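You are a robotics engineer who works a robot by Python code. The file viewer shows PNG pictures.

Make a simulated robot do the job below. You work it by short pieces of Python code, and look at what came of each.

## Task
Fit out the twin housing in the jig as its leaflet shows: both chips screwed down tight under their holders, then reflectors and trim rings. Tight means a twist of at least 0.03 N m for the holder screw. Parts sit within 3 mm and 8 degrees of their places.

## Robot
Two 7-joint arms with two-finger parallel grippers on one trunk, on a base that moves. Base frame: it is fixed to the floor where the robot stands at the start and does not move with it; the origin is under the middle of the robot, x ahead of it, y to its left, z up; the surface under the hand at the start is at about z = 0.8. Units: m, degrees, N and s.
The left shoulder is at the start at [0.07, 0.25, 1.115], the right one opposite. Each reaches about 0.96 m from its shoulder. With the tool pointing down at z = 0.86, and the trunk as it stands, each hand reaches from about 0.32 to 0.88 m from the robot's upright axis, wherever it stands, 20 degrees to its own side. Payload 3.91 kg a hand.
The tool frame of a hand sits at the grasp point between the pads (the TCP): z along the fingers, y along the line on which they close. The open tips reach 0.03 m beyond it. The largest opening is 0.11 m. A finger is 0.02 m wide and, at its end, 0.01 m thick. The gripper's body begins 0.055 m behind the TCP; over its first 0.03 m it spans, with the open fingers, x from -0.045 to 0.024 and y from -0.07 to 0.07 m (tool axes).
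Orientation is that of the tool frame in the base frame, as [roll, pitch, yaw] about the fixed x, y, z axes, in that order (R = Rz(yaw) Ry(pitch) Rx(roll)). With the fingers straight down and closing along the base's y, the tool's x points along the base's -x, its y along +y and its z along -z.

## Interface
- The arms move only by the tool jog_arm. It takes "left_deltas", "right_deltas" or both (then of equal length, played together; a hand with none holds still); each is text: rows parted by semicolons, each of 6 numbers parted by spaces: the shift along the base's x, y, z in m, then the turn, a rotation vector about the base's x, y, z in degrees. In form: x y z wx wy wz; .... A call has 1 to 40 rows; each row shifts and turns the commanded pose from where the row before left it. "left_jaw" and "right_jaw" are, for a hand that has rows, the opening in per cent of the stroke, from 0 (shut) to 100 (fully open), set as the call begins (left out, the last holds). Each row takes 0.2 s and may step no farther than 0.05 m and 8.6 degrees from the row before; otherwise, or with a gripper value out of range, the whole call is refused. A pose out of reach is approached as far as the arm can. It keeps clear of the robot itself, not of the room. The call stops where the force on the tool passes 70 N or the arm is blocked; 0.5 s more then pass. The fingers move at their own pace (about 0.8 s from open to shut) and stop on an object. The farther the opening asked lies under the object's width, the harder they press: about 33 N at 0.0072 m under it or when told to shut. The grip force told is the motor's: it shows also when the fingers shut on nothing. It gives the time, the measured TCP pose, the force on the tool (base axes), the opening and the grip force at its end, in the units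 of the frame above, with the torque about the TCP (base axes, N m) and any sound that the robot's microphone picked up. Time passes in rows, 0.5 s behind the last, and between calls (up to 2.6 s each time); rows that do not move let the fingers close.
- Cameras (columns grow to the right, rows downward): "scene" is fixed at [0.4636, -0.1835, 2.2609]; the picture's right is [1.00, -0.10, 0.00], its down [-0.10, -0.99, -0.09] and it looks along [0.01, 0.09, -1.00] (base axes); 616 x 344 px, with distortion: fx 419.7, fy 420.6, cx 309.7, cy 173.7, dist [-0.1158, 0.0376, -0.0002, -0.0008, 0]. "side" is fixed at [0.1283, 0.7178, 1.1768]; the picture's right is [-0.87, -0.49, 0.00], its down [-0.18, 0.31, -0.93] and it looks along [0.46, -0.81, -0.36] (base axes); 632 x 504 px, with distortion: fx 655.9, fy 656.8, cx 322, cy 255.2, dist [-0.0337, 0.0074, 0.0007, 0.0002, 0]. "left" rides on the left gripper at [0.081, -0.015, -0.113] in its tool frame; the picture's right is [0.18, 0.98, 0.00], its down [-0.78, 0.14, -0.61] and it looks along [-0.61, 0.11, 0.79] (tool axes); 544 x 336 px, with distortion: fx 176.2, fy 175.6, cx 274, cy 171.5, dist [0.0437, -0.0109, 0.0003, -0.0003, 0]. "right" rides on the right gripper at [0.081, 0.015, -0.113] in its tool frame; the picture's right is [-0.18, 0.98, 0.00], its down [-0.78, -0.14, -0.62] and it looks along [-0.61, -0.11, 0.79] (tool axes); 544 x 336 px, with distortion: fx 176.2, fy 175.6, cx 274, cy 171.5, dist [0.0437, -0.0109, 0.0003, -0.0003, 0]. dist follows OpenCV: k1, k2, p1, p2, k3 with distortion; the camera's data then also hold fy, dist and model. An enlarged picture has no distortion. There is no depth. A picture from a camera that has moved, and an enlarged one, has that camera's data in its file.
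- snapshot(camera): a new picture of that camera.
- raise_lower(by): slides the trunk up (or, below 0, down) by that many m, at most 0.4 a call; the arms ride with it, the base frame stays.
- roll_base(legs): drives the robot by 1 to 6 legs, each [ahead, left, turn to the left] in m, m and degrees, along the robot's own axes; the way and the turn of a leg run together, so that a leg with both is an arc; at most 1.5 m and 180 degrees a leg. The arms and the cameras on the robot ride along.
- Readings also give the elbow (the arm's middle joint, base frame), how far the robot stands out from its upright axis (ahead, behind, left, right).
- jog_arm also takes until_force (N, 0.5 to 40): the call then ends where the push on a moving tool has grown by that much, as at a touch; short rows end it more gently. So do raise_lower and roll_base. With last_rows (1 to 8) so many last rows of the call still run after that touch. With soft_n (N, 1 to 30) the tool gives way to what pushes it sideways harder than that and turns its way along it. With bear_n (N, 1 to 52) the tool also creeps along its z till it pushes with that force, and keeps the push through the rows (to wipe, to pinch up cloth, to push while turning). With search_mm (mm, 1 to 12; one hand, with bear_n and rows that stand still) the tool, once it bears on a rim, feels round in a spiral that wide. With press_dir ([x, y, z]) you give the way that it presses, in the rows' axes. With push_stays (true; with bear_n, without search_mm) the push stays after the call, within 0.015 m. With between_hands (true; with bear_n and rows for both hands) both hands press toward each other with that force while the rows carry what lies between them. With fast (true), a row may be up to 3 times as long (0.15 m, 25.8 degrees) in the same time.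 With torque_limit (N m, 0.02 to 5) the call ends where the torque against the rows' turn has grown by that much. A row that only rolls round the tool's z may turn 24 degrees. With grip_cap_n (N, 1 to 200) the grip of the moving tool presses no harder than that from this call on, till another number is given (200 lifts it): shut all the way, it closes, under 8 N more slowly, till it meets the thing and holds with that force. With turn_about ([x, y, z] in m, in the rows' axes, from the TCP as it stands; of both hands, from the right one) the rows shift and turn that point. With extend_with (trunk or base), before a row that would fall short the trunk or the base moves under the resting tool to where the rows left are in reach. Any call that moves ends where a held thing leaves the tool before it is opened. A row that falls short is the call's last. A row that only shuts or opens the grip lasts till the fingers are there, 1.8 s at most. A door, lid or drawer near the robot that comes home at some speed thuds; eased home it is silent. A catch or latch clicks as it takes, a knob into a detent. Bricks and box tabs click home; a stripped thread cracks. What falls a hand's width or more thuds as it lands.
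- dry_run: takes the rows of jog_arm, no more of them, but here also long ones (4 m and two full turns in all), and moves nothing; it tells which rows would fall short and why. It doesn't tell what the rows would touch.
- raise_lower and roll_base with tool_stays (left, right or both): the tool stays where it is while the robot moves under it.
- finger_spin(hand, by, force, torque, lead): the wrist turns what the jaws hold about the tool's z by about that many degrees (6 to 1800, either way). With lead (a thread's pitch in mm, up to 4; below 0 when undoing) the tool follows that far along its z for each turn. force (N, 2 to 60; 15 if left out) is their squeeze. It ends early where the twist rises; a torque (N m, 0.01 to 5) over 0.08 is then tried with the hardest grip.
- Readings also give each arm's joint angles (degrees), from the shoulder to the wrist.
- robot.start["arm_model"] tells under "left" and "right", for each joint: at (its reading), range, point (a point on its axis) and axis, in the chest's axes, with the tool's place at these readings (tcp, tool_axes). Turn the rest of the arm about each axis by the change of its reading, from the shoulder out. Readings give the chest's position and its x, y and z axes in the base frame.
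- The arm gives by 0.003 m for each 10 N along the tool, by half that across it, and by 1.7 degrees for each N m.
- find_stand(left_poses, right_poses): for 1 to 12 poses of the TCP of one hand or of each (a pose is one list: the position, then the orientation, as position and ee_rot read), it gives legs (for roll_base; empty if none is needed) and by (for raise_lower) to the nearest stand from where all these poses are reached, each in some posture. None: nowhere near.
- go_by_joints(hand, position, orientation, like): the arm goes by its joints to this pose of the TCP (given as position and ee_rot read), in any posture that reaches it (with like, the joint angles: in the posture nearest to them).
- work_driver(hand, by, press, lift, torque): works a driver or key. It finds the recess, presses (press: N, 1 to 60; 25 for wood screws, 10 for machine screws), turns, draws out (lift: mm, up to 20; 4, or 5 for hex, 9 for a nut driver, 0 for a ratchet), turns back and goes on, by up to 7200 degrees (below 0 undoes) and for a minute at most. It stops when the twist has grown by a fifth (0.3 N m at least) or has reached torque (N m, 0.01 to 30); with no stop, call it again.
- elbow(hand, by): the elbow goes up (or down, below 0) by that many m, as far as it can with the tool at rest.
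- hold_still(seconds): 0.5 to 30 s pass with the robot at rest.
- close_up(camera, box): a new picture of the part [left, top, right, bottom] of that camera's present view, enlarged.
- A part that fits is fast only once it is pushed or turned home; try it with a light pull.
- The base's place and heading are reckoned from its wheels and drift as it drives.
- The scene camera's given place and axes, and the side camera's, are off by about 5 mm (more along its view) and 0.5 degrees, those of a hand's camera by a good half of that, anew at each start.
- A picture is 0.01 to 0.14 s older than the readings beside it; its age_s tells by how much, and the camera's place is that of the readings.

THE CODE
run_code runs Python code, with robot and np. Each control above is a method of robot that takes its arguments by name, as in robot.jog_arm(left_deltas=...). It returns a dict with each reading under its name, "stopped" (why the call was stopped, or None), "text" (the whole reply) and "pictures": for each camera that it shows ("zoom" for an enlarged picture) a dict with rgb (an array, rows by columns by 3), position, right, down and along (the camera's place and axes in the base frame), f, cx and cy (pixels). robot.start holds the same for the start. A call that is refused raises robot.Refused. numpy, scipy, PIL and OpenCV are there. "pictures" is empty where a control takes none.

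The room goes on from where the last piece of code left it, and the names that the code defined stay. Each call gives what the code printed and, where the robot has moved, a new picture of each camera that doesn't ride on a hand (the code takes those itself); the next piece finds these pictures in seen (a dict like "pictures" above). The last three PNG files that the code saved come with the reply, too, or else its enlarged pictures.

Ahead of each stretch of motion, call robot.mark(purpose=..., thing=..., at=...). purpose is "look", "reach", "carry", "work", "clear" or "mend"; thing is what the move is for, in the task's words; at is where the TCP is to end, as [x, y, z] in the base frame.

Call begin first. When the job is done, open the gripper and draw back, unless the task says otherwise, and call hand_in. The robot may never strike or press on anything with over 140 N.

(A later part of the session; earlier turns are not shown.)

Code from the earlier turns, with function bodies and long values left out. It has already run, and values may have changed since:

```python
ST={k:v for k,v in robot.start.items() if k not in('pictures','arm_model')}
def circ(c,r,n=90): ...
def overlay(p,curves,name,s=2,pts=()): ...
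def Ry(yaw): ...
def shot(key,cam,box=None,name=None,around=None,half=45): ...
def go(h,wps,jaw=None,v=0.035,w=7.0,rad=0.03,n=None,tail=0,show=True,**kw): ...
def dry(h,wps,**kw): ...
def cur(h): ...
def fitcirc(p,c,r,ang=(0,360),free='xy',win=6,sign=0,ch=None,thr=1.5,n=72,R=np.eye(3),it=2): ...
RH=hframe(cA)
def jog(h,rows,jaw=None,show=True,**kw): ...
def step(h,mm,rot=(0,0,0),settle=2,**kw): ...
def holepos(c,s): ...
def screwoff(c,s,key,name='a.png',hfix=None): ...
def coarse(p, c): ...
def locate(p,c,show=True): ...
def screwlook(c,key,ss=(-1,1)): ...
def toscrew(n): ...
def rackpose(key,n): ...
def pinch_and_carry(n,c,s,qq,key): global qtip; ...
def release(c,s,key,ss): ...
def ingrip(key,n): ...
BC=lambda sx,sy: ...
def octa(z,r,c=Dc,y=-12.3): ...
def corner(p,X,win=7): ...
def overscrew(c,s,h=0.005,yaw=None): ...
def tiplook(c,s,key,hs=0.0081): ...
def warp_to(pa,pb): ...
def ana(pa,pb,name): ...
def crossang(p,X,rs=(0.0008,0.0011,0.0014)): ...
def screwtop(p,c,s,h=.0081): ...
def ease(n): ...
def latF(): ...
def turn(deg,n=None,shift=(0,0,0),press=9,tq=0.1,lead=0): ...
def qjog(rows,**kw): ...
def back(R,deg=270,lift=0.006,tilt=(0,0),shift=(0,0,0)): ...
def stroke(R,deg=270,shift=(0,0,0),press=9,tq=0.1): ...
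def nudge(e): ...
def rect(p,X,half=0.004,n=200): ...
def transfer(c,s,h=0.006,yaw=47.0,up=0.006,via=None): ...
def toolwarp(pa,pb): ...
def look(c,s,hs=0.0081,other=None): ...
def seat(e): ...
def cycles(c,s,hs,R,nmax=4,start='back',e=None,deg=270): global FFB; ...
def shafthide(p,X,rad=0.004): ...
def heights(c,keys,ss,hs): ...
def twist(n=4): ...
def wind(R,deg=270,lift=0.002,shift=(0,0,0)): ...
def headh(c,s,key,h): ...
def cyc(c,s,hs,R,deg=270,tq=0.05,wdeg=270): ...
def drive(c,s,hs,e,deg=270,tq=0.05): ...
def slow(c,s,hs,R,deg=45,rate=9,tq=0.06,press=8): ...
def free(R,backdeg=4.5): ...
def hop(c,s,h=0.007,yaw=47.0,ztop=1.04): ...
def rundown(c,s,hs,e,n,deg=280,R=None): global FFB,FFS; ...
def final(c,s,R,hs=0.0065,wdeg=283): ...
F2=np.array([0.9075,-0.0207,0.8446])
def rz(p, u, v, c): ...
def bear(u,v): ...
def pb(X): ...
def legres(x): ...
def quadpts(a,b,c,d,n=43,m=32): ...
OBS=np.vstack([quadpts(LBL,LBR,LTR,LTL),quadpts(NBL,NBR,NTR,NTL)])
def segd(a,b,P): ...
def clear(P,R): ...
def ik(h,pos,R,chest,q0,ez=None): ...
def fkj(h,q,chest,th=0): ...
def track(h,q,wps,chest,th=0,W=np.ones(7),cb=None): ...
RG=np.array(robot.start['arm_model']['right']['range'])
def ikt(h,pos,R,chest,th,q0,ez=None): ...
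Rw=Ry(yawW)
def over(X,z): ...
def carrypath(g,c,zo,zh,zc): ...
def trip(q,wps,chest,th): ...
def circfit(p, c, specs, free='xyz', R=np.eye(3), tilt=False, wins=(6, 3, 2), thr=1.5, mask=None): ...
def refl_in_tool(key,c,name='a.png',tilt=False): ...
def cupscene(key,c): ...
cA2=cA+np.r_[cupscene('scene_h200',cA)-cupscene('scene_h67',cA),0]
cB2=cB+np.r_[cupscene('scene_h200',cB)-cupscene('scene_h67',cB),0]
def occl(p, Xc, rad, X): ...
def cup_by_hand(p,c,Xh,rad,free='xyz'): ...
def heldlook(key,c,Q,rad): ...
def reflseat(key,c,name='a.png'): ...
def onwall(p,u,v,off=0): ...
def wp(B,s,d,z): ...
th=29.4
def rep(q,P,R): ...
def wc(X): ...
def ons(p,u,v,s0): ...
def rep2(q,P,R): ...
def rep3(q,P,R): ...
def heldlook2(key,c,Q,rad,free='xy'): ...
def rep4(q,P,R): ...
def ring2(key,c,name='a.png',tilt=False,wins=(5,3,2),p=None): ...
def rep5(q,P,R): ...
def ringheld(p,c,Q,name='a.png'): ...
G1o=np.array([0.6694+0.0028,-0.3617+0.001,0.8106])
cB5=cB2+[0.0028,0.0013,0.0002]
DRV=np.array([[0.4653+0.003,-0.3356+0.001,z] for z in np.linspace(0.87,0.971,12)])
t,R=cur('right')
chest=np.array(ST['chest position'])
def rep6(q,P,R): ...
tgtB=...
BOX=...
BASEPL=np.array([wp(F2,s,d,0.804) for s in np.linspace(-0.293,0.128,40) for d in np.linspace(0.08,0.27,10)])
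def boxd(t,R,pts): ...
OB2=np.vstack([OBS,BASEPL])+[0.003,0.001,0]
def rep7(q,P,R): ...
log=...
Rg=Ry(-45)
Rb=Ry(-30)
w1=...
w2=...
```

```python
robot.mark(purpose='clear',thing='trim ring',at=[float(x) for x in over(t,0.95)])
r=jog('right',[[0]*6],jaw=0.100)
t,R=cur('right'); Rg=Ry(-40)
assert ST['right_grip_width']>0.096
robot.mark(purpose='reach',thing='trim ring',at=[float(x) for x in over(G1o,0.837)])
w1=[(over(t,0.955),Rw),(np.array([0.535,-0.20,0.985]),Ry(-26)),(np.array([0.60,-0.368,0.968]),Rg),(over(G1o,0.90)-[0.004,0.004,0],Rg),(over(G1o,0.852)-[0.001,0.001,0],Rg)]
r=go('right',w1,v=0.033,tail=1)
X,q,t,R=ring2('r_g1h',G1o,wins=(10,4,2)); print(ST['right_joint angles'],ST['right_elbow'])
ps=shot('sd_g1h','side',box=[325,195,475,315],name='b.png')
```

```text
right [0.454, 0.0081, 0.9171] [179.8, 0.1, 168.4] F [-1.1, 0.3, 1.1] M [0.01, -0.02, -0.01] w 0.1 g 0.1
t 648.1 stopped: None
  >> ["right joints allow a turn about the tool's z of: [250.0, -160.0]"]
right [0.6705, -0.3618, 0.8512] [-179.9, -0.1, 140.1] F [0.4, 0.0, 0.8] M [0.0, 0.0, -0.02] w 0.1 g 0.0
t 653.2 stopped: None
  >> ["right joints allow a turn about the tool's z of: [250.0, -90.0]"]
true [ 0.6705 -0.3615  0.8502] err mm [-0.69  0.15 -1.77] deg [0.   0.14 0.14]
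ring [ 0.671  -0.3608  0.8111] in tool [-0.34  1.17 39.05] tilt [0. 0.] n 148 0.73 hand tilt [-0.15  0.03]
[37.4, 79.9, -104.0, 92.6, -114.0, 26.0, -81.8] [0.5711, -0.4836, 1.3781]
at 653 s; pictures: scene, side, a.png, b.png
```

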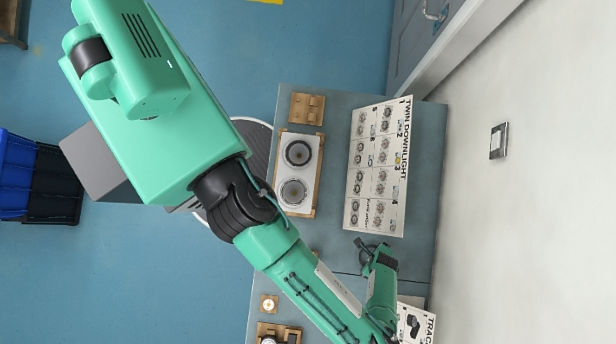

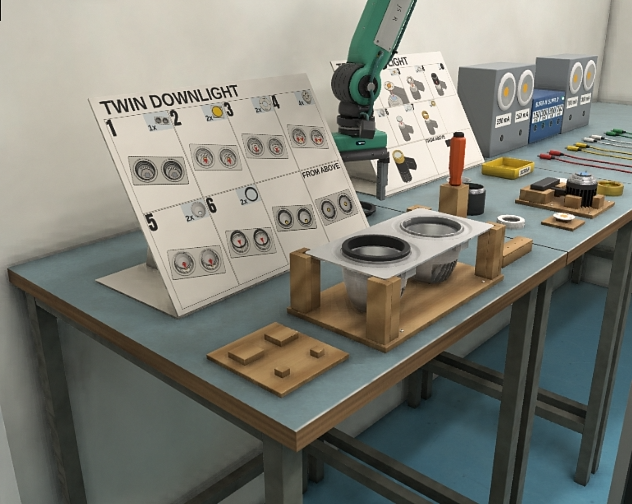

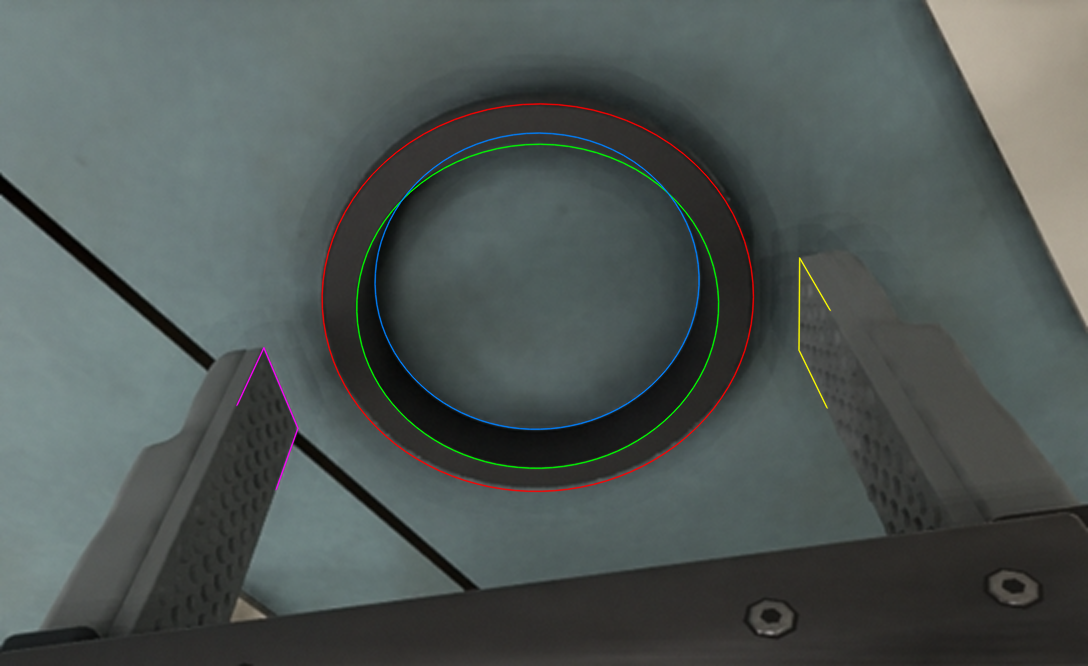

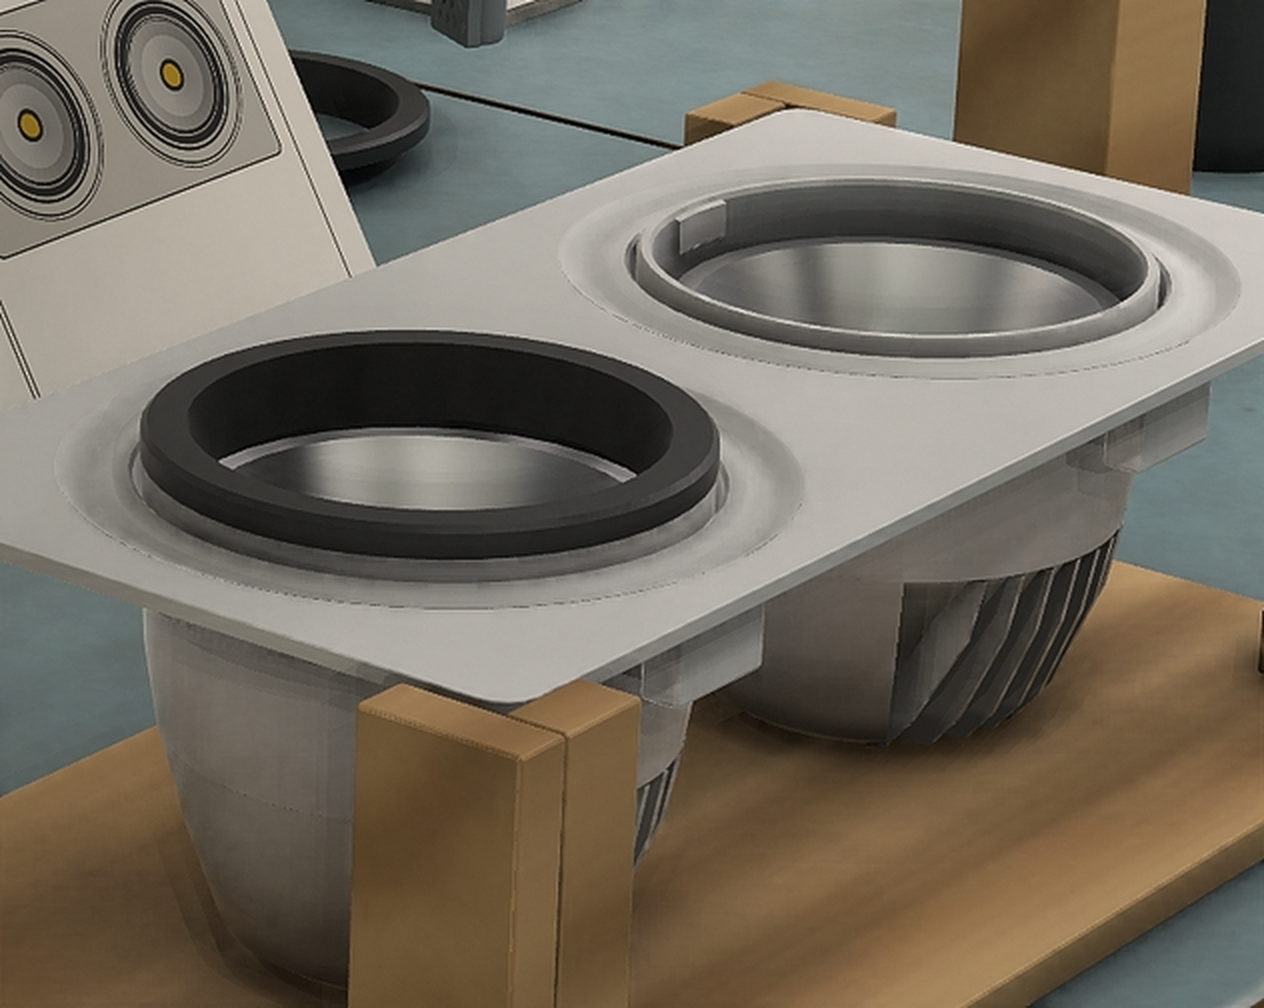

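```python
r=step('right',R@(q-[0,0,0.026])*1000,settle=1)
X,q,t,R=ring2('r_g1g',X,name='b.png')
if abs(q[0])<0.0012 and abs(q[1])<0.0015 and 0.0248<q[2]<0.027:
    r=jog('right',[[0]*6]*2,jaw=0.076,grip_cap_n=14)
    X,q,t,R=ring2('r_g1c',X); QG1=q.copy()
    Rb=Ry(-30); tgtB=cB5+[0,0,0.0591+0.005+0.0086+0.006]-Rb@QG1
    w2=[(over(G1o,0.88)-[0.003,0.003,0],Rg),(np.array([0.60,-0.362,0.96]),Rg),(np.array([0.535,-0.22,0.975]),Ry(-35)),(over(tgtB,0.958),Rb),(tgtB,Rb)]
    dry('right',w2+[(tgtB-[0,0,0.016],Rb)])
    log=[]; q2=track('right',ST['right_joint angles'],w2,np.array(ST['chest position']),th,cb=rep7); print('body wrist cam fing drv fore lim',np.min(log,0).round(),q2.round())
```

```text
right [0.6723, -0.3604, 0.8385] [-179.9, -0.1, 140.1] F [-0.5, 0.3, -0.7] M [0.01, -0.01, -0.03] w 0.1 g 0.1
t 654.5 stopped: None
  >> ["right joints allow a turn about the tool's z of: [260.0, -90.0]"]
ring [ 0.6728 -0.3612  0.8101] in tool [-0.7  -0.18 27.93] tilt [0. 0.] n 146 0.73 hand tilt [-0.22  0.02]
at 655 s; pictures: scene, side, b.png
```

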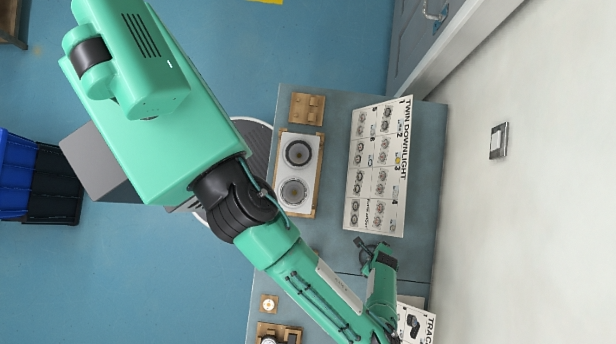

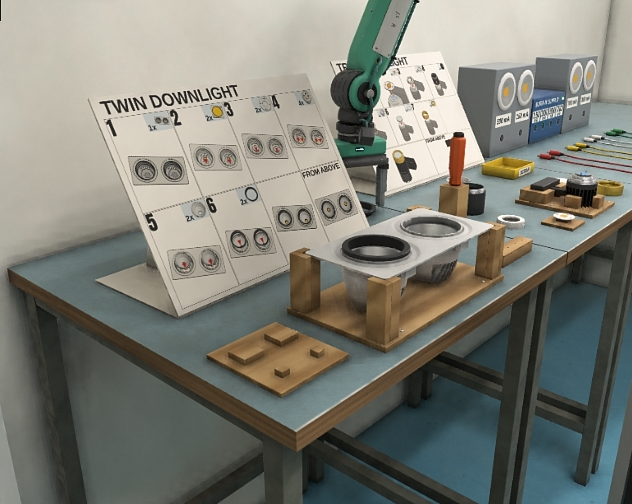

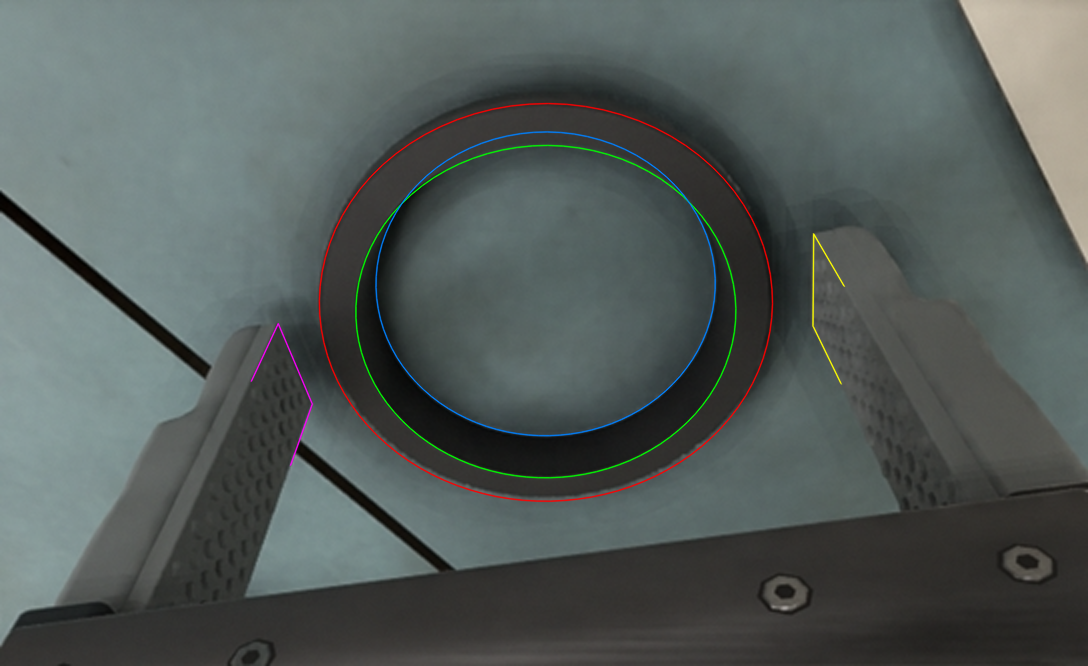

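```python
r=step('right',R@np.array([-0.4,0,1.5]),settle=0)
r=jog('right',[[0]*6]*2,jaw=0.076,grip_cap_n=14)
X,q,t,R=ring2('r_g1c',X); QG1=q.copy()
Rb=Ry(-30); tgtB=cB5+[0,0,0.0591+0.005+0.0086+0.006]-Rb@QG1
w2=[(over(G1o,0.88)-[0.003,0.003,0],Rg),(np.array([0.60,-0.362,0.96]),Rg),(np.array([0.535,-0.22,0.975]),Ry(-35)),(over(tgtB,0.958),Rb),(tgtB,Rb)]
dry('right',w2+[(tgtB-[0,0,0.016],Rb)])
log=[]; q2=track('right',ST['right_joint angles'],w2,np.array(ST['chest position']),th,cb=rep7); print('body wrist cam fing drv fore lim',np.min(log,0).round(),q2.round())
```

```text
right [0.672, -0.3609, 0.8376] [-179.9, -0.1, 140.1] F [0.2, -0.3, -0.7] M [0.03, -0.01, 0.0] w 0.1 g 0.2
t 655.1 stopped: None
  >> ["right joints allow a turn about the tool's z of: [260.0, -90.0]"]
right [0.6723, -0.361, 0.8375] [-179.9, -0.1, 140.1] F [0.5, -0.8, 0.4] M [0.01, -0.05, -0.01] w 0.086 g 11.9
t 656.5 stopped: None
  >> ["right joints allow a turn about the tool's z of: [260.0, -90.0]"]
ring [ 0.6724 -0.3617  0.8118] in tool [ 0.5   0.02 25.45] tilt [0. 0.] n 141 0.81 hand tilt [-0.14  0.03]
every row is in reach
body wrist cam fing drv fore lim [16. 24. 25. 25. 31. 41.  2.] [  31.   60. -106.  132. -162.   70.  -29.]
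at 657 s; pictures: scene, side, a.png
```

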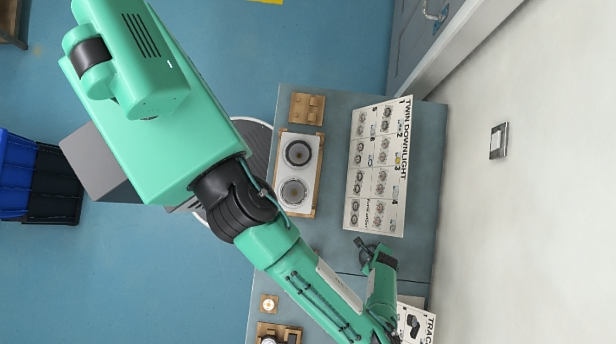

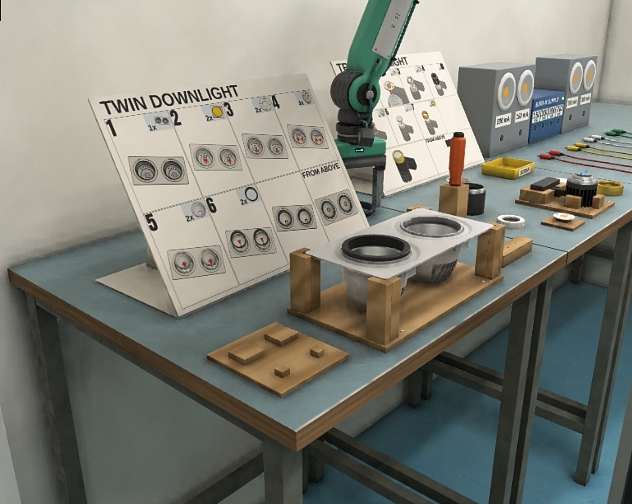

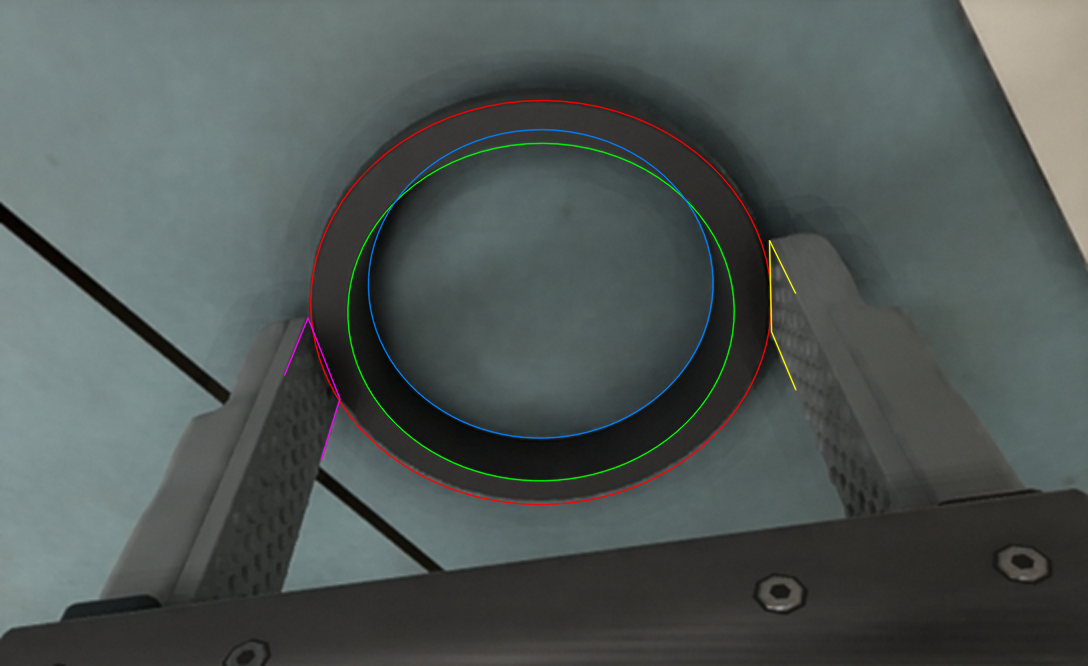

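```python
robot.mark(purpose='carry',thing='trim ring',at=[float(x) for x in tgtB-[0,0,0.0146]])
r=go('right',w2,v=0.03,tail=1); print(ST['right_joint angles'],ST['right_elbow'])
p=shot('r_g1a1','right',around=cB5+[0,0,0.065],half=110); e,e2,Xh=ringheld(p,cB5,QG1)
ps=shot('sd_g1a','side',box=[380,180,485,264])
Xs=cB2+[0,0,.0591]+e
overlay(ps,[circ(cB2+[0,0,.0591],.043),circ(Xs,.0425),circ(Xs-[0,0,.005],.0434),circ(Xs-[0,0,.0126],.0353)],'b.png')
```

```text
right [0.4272, -0.1175, 0.9304] [179.8, 0.1, 149.7] F [-0.3, 0.0, 0.5] M [0.0, 0.0, 0.03] w 0.086 g 11.8
t 661.5 stopped: None
  >> ["right joints allow a turn about the tool's z of: [230.0, -170.0]"]
true [ 0.427  -0.1171  0.9298] err mm [-1.02 -0.39  0.55] deg [ 0.14 -0.16 -0.29]
[31.5, 60.5, -106.6, 132.9, -162.4, 69.8, -28.2] [0.5957, -0.4128, 1.2659]
ring in tool [ 1.06  0.15 25.2 ] (98, 0.64)
cup (array([ 0.4262, -0.1182,  0.8251]), array([0., 0.]), 187, 0.86) (array([ 0.4264, -0.1184,  0.8245]), array([0., 0.]), 194, 1.03) 
held-rim [-1.26  1.95 20.86] [-1.47  2.05 21.46] tilt [0.11 0.17]
at 662 s; pictures: scene, side, a.png, b.png
```

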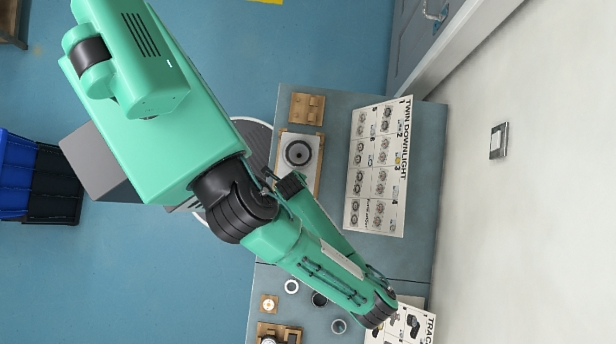

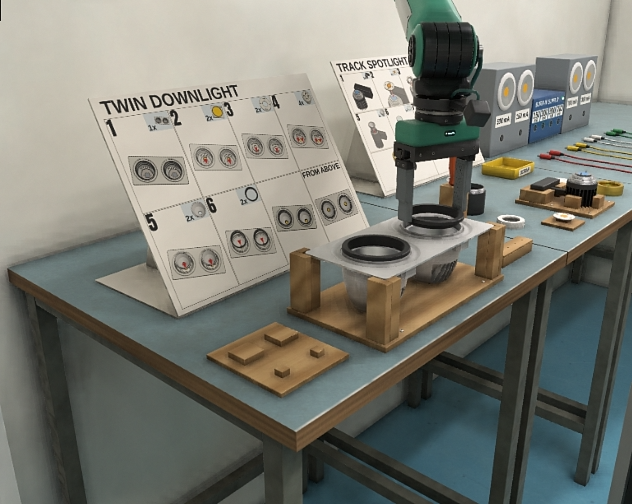

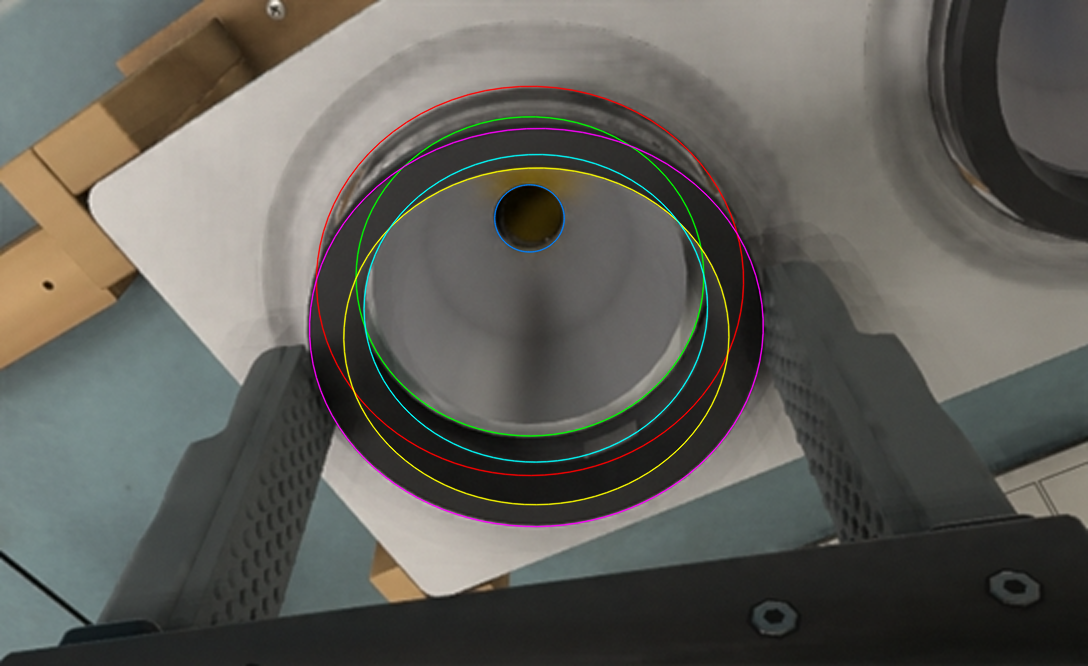

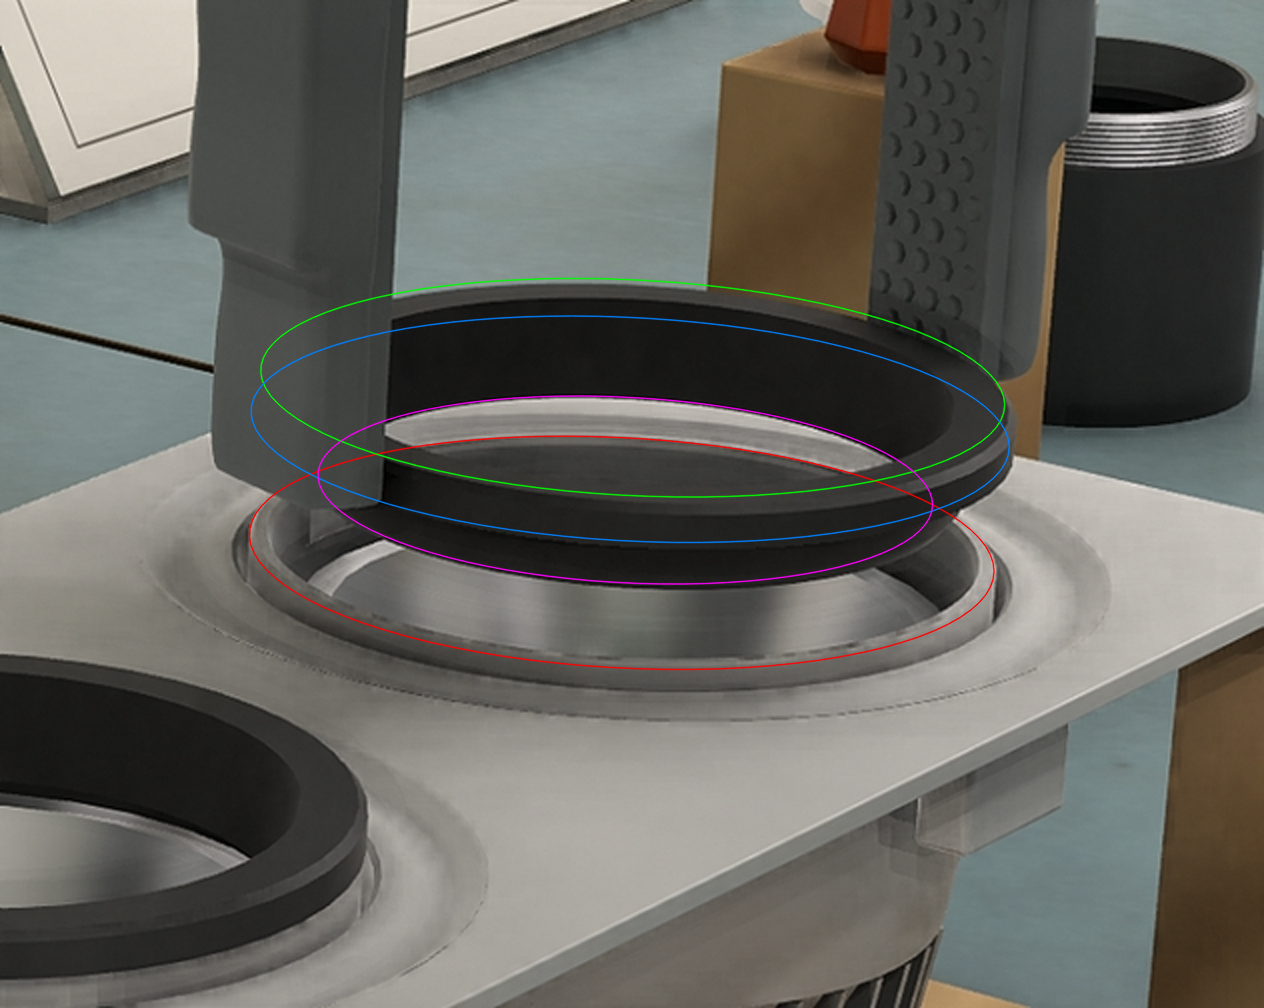

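```python
lat=RH@np.array([1.2,-1.7,0])*1e-3
rows=[list(lat*0.5+[0,0,-0.0025])+[0,0,0],list(lat*0.5+[0,0,-0.003])+[0,0,0],[0,0,-0.003,0,0,0],[0,0,-0.0025,0,0,0],[0,0,-0.0015,0,0,0]]+[[0,0,-0.001,0,0,0]]*8
r=jog('right',rows,until_force=7)
p=shot('r_g1a2','right',around=cB5+[0,0,0.06],half=110); e,e2,Xh=ringheld(p,np.array([0.4266,-0.1178,0.8250]),QG1)
ps=shot('sd_g1a2','side',box=[380,180,485,264],name='b.png')
```

```text
right [0.4282, -0.1169, 0.9162] [179.9, 0.0, 149.7] F [0.2, 2.1, -1.5] M [0.01, 0.01, 0.05] w 0.086 g 11.3
t 664.2 stopped: stopped in row 11 (right hand): the force on the tool changed by as much as was asked; the commanded pose now lies on the row's line, as far along as the tool got
  >> ["right joints allow a turn about the tool's z of: [230.0, -170.0]", 'heard: snap', "stopped in row 11 (right hand): the force on the tool changed by as much as was asked; the commanded pose now lies on the row's line, as far along as the tool got"]
ring in tool [ 0.84  0.14 25.56] (95, 0.6)
cup (array([ 0.4278, -0.1164,  0.825 ]), array([0., 0.]), 138, 1.0) (array([ 0.429 , -0.1173,  0.8215]), array([0., 0.]), 186, 0.93) 
held-rim [0.68 0.55 5.77] [-0.66  1.2   9.3 ] tilt [-0.07  0.1 ]
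at 664 s; pictures: scene, side, a.png, b.png
```

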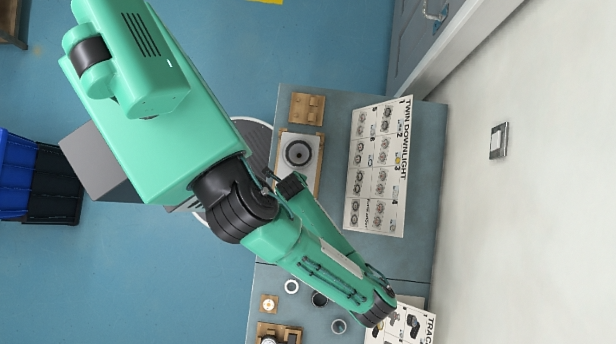

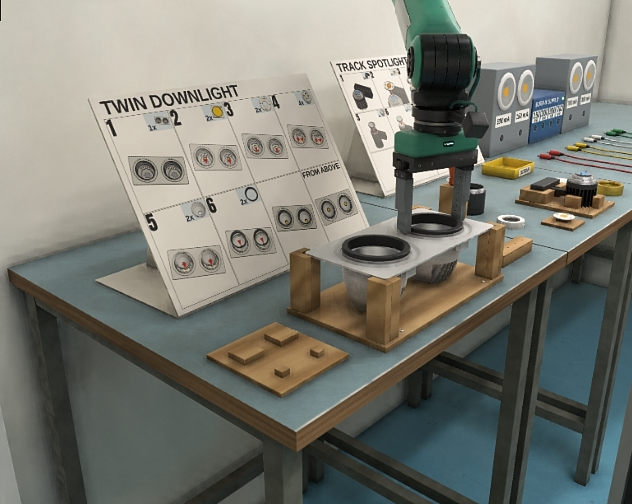

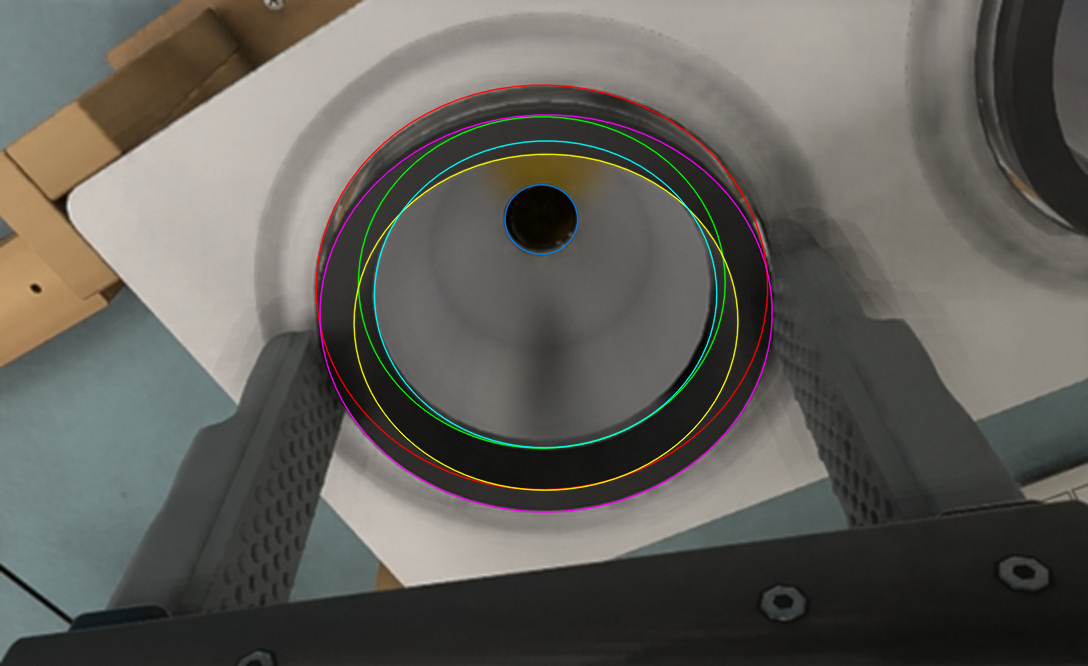

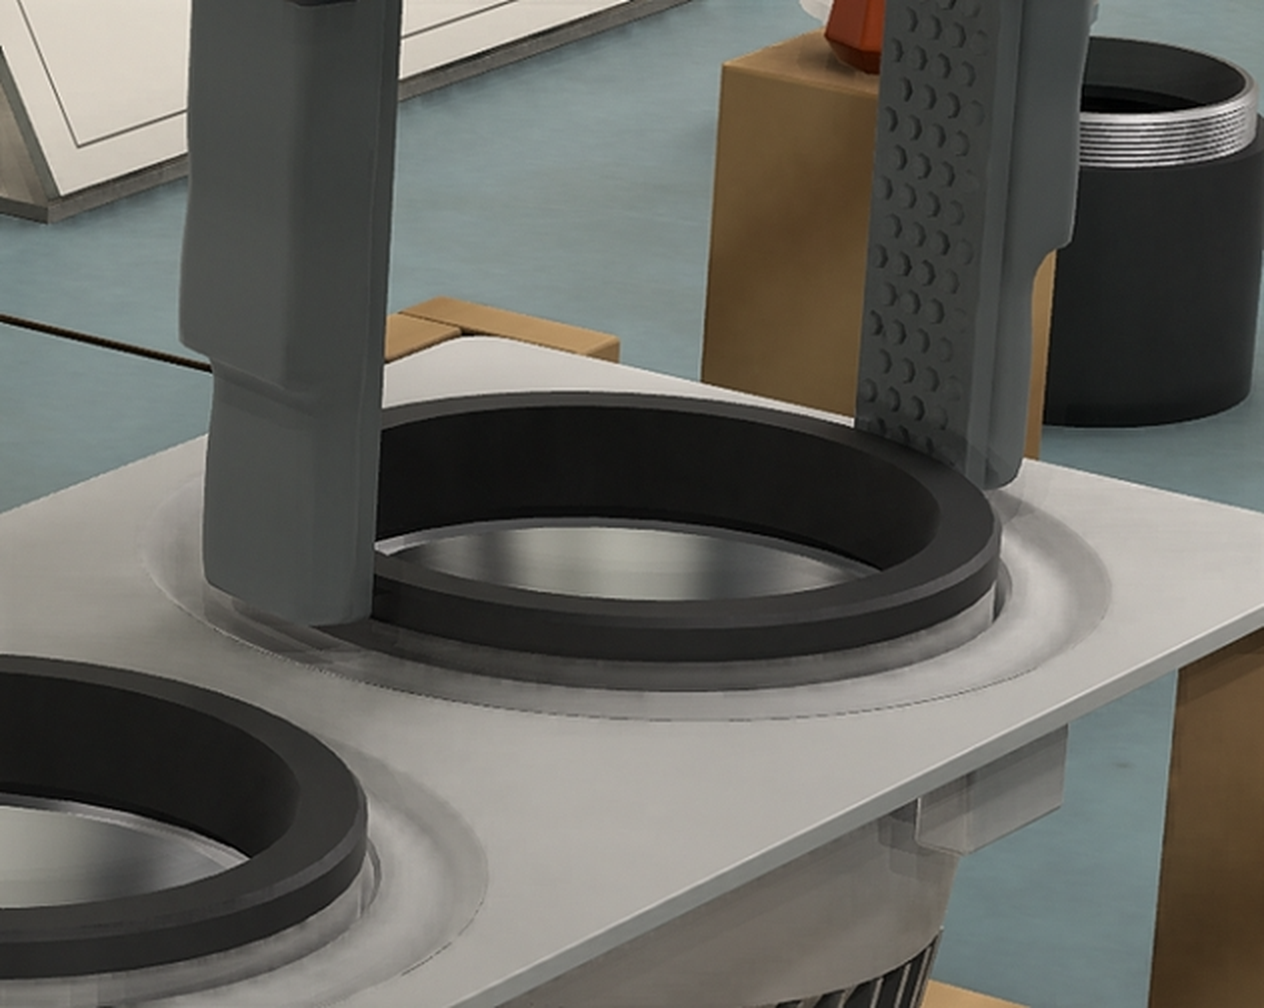

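```python
t,R=cur('right'); pend=np.array([0.56,-0.29,1.10])
w3=[(over(t,0.958),Rb),(np.array([0.51,-0.20,1.03]),Rb),(pend,Rb)]
dry('right',w3)
log=[]; q2=track('right',ST['right_joint angles'],w3,np.array(ST['chest position']),th,cb=rep7); print('body wrist cam fing drv fore lim',np.min(log,0).round(),q2.round())
robot.mark(purpose='clear',thing='trim ring',at=[float(x) for x in pend])
r=jog('right',[[0]*6],jaw=0.102)
assert ST['right_grip_width']>0.097
r=go('right',w3,v=0.032)
pa=shot('sc_end','scene',box=[255,115,365,235],name='a.png')
ps=shot('sd_end','side',box=[280,170,520,362],name='b.png')
pr=shot('r_end','right',name='c.png')
```

```text
every row is in reach
body wrist cam fing drv fore lim [135. 187. 215. 118.  61. 195.   2.] [  45.  110.  -95.  140. -121.   50.  -80.]
right [0.429, -0.1179, 0.9156] [179.9, 0.0, 149.7] F [1.2, -0.4, -1.0] M [-0.01, -0.01, 0.0] w 0.1022 g 0.1
t 664.8 stopped: None
  >> ["right joints allow a turn about the tool's z of: [230.0, -170.0]"]
right [0.559, -0.2899, 1.0993] [180.0, -0.2, 149.7] F [0.6, -0.3, 0.6] M [-0.01, -0.01, 0.01] w 0.1022 g 0.0
t 667.7 stopped: None
  >> ["right joints allow a turn about the tool's z of: [280.0, -100.0]"]
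true [ 0.5591 -0.2896  1.0983] err mm [-0.9   0.39 -1.72] deg [ 0.12  0.16 -0.24]
at 668 s; pictures: scene, side, a.png, b.png, c.png
```

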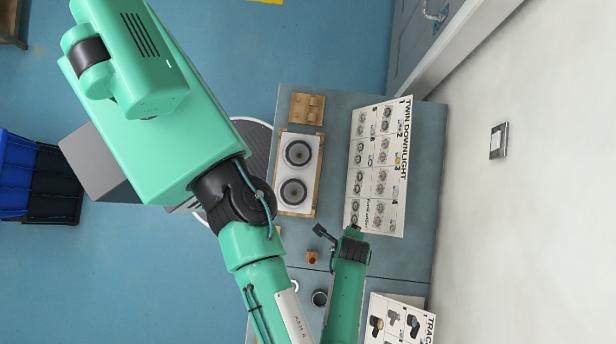

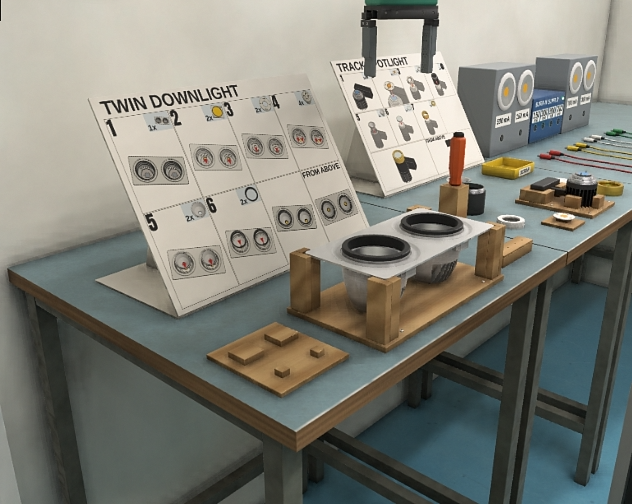

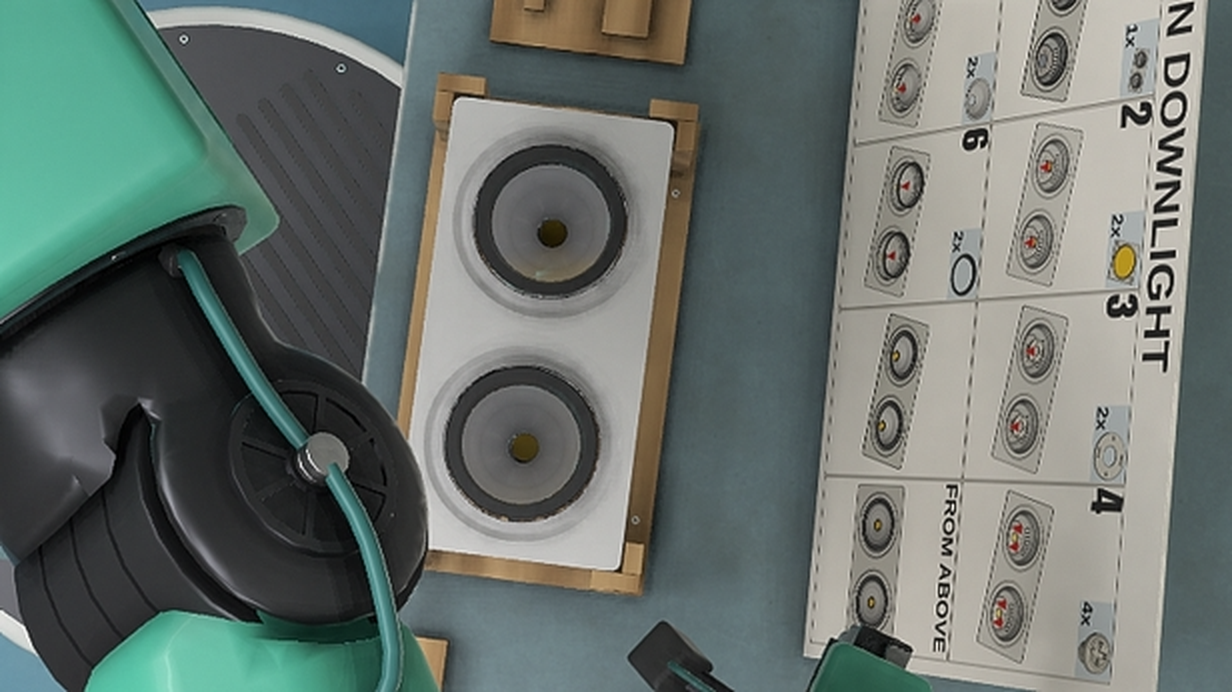

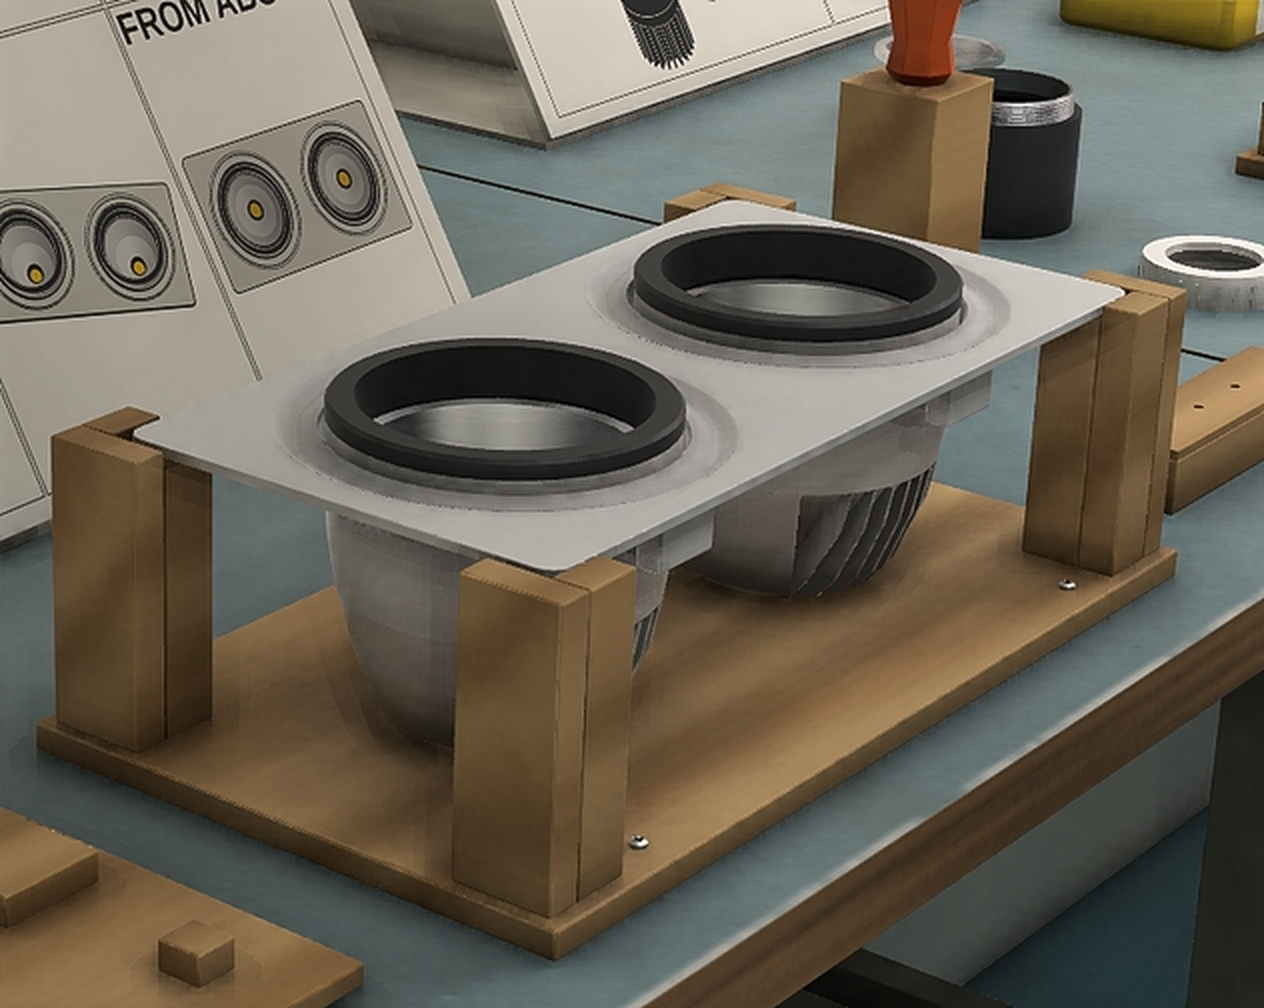

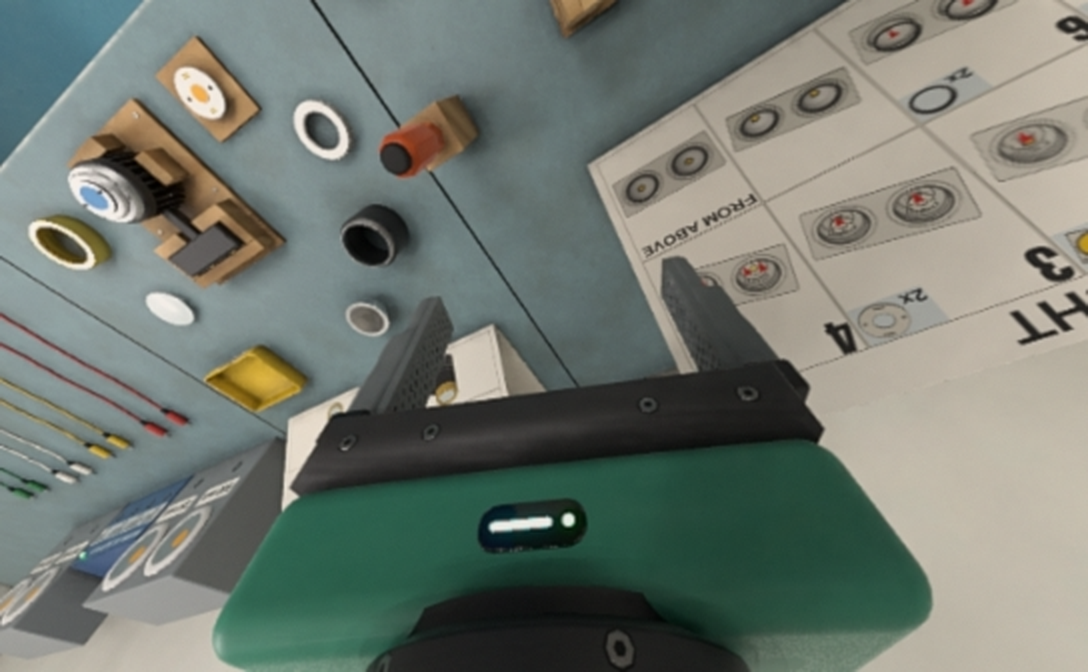

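```python
for nm,c in(('A',cA2),('B',cB2)):
    ri=fitcirc(pa,c+[0,0,.0516],.0341,free='xyr',sign=-1,win=3,n=180)
    ho=fitcirc(pa,c+[0,0,.0064],.009,free='xyr',sign=1,win=3,n=90)
    g=circfit(ps,c+[0,0,.0645],[(.0425,0,(-70,70),1),(.0434,-.005,(110,250),1)],wins=(5,3,2),free='z',tilt=True)
    print(nm,'ring bore off mm',np.round((ri[0]-c)[:2]*1000,2),'reflector hole off mm',np.round((ho[0]-c)[:2]*1000,2),'ring top over rim',round((g[0][2]-c[2]-.0591)*1000,2),'tilt',g[1].round(2),g[2:])
from PIL import Image
s0=robot.start['pictures']; a_=robot.snapshot(camera='side')['pictures']['side']['rgb']; b_=robot.snapshot(camera='scene')['pictures']['scene']['rgb']
Image.fromarray(np.hstack([s0['side']['rgb'],a_]).astype('uint8')).save('a.png')
Image.fromarray(np.hstack([s0['scene']['rgb'],b_]).astype('uint8')).save('b.png')
```

```text
A ring bore off mm [0.31 0.16] reflector hole off mm [0.24 0.14] ring top over rim 5.87 tilt [0.06 0.04] (94, 0.36)
B ring bore off mm [-0.64 -0.02] reflector hole off mm [-0.53 -0.39] ring top over rim 6.09 tilt [ 0.1 -0. ] (94, 0.15)
at 668 s; pictures: a.png, b.png
```

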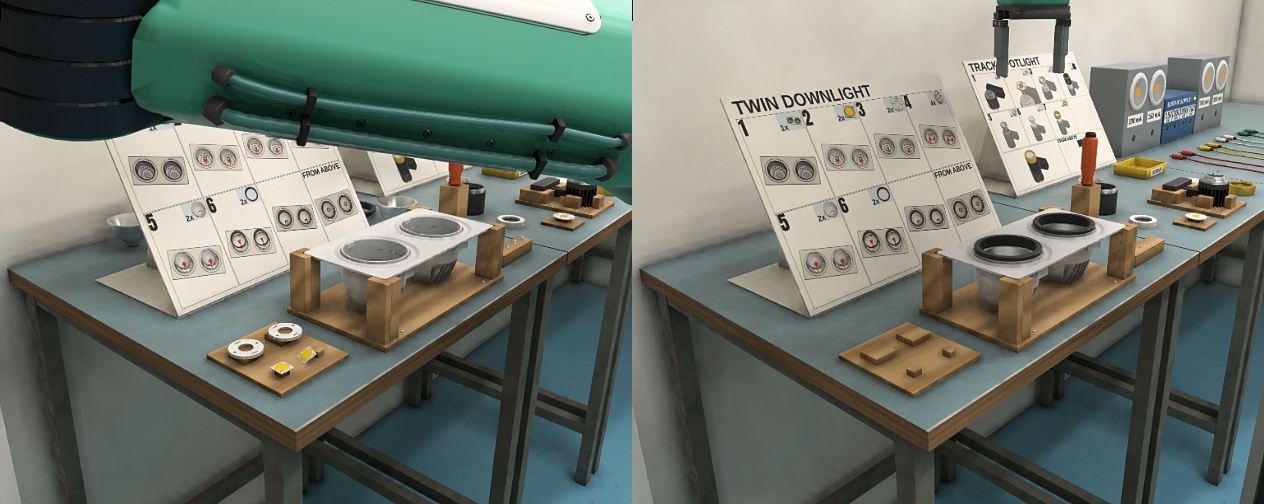

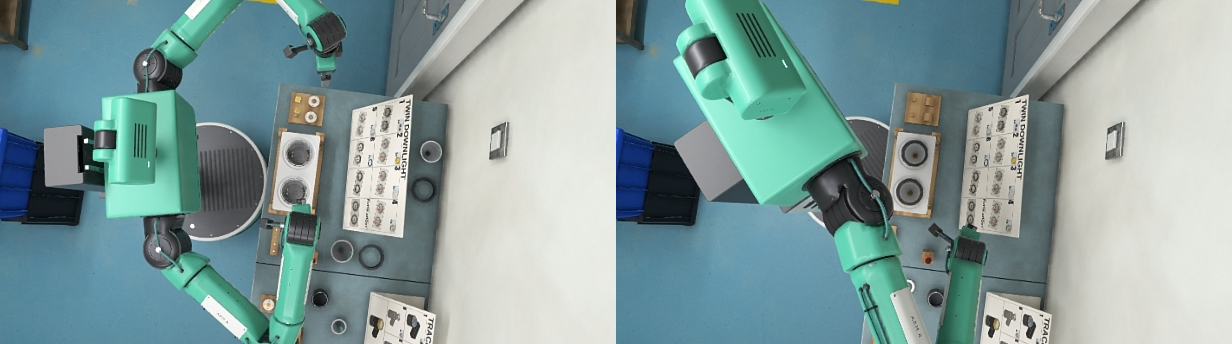

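Request:
hand_in()

```text
Handed in.
```

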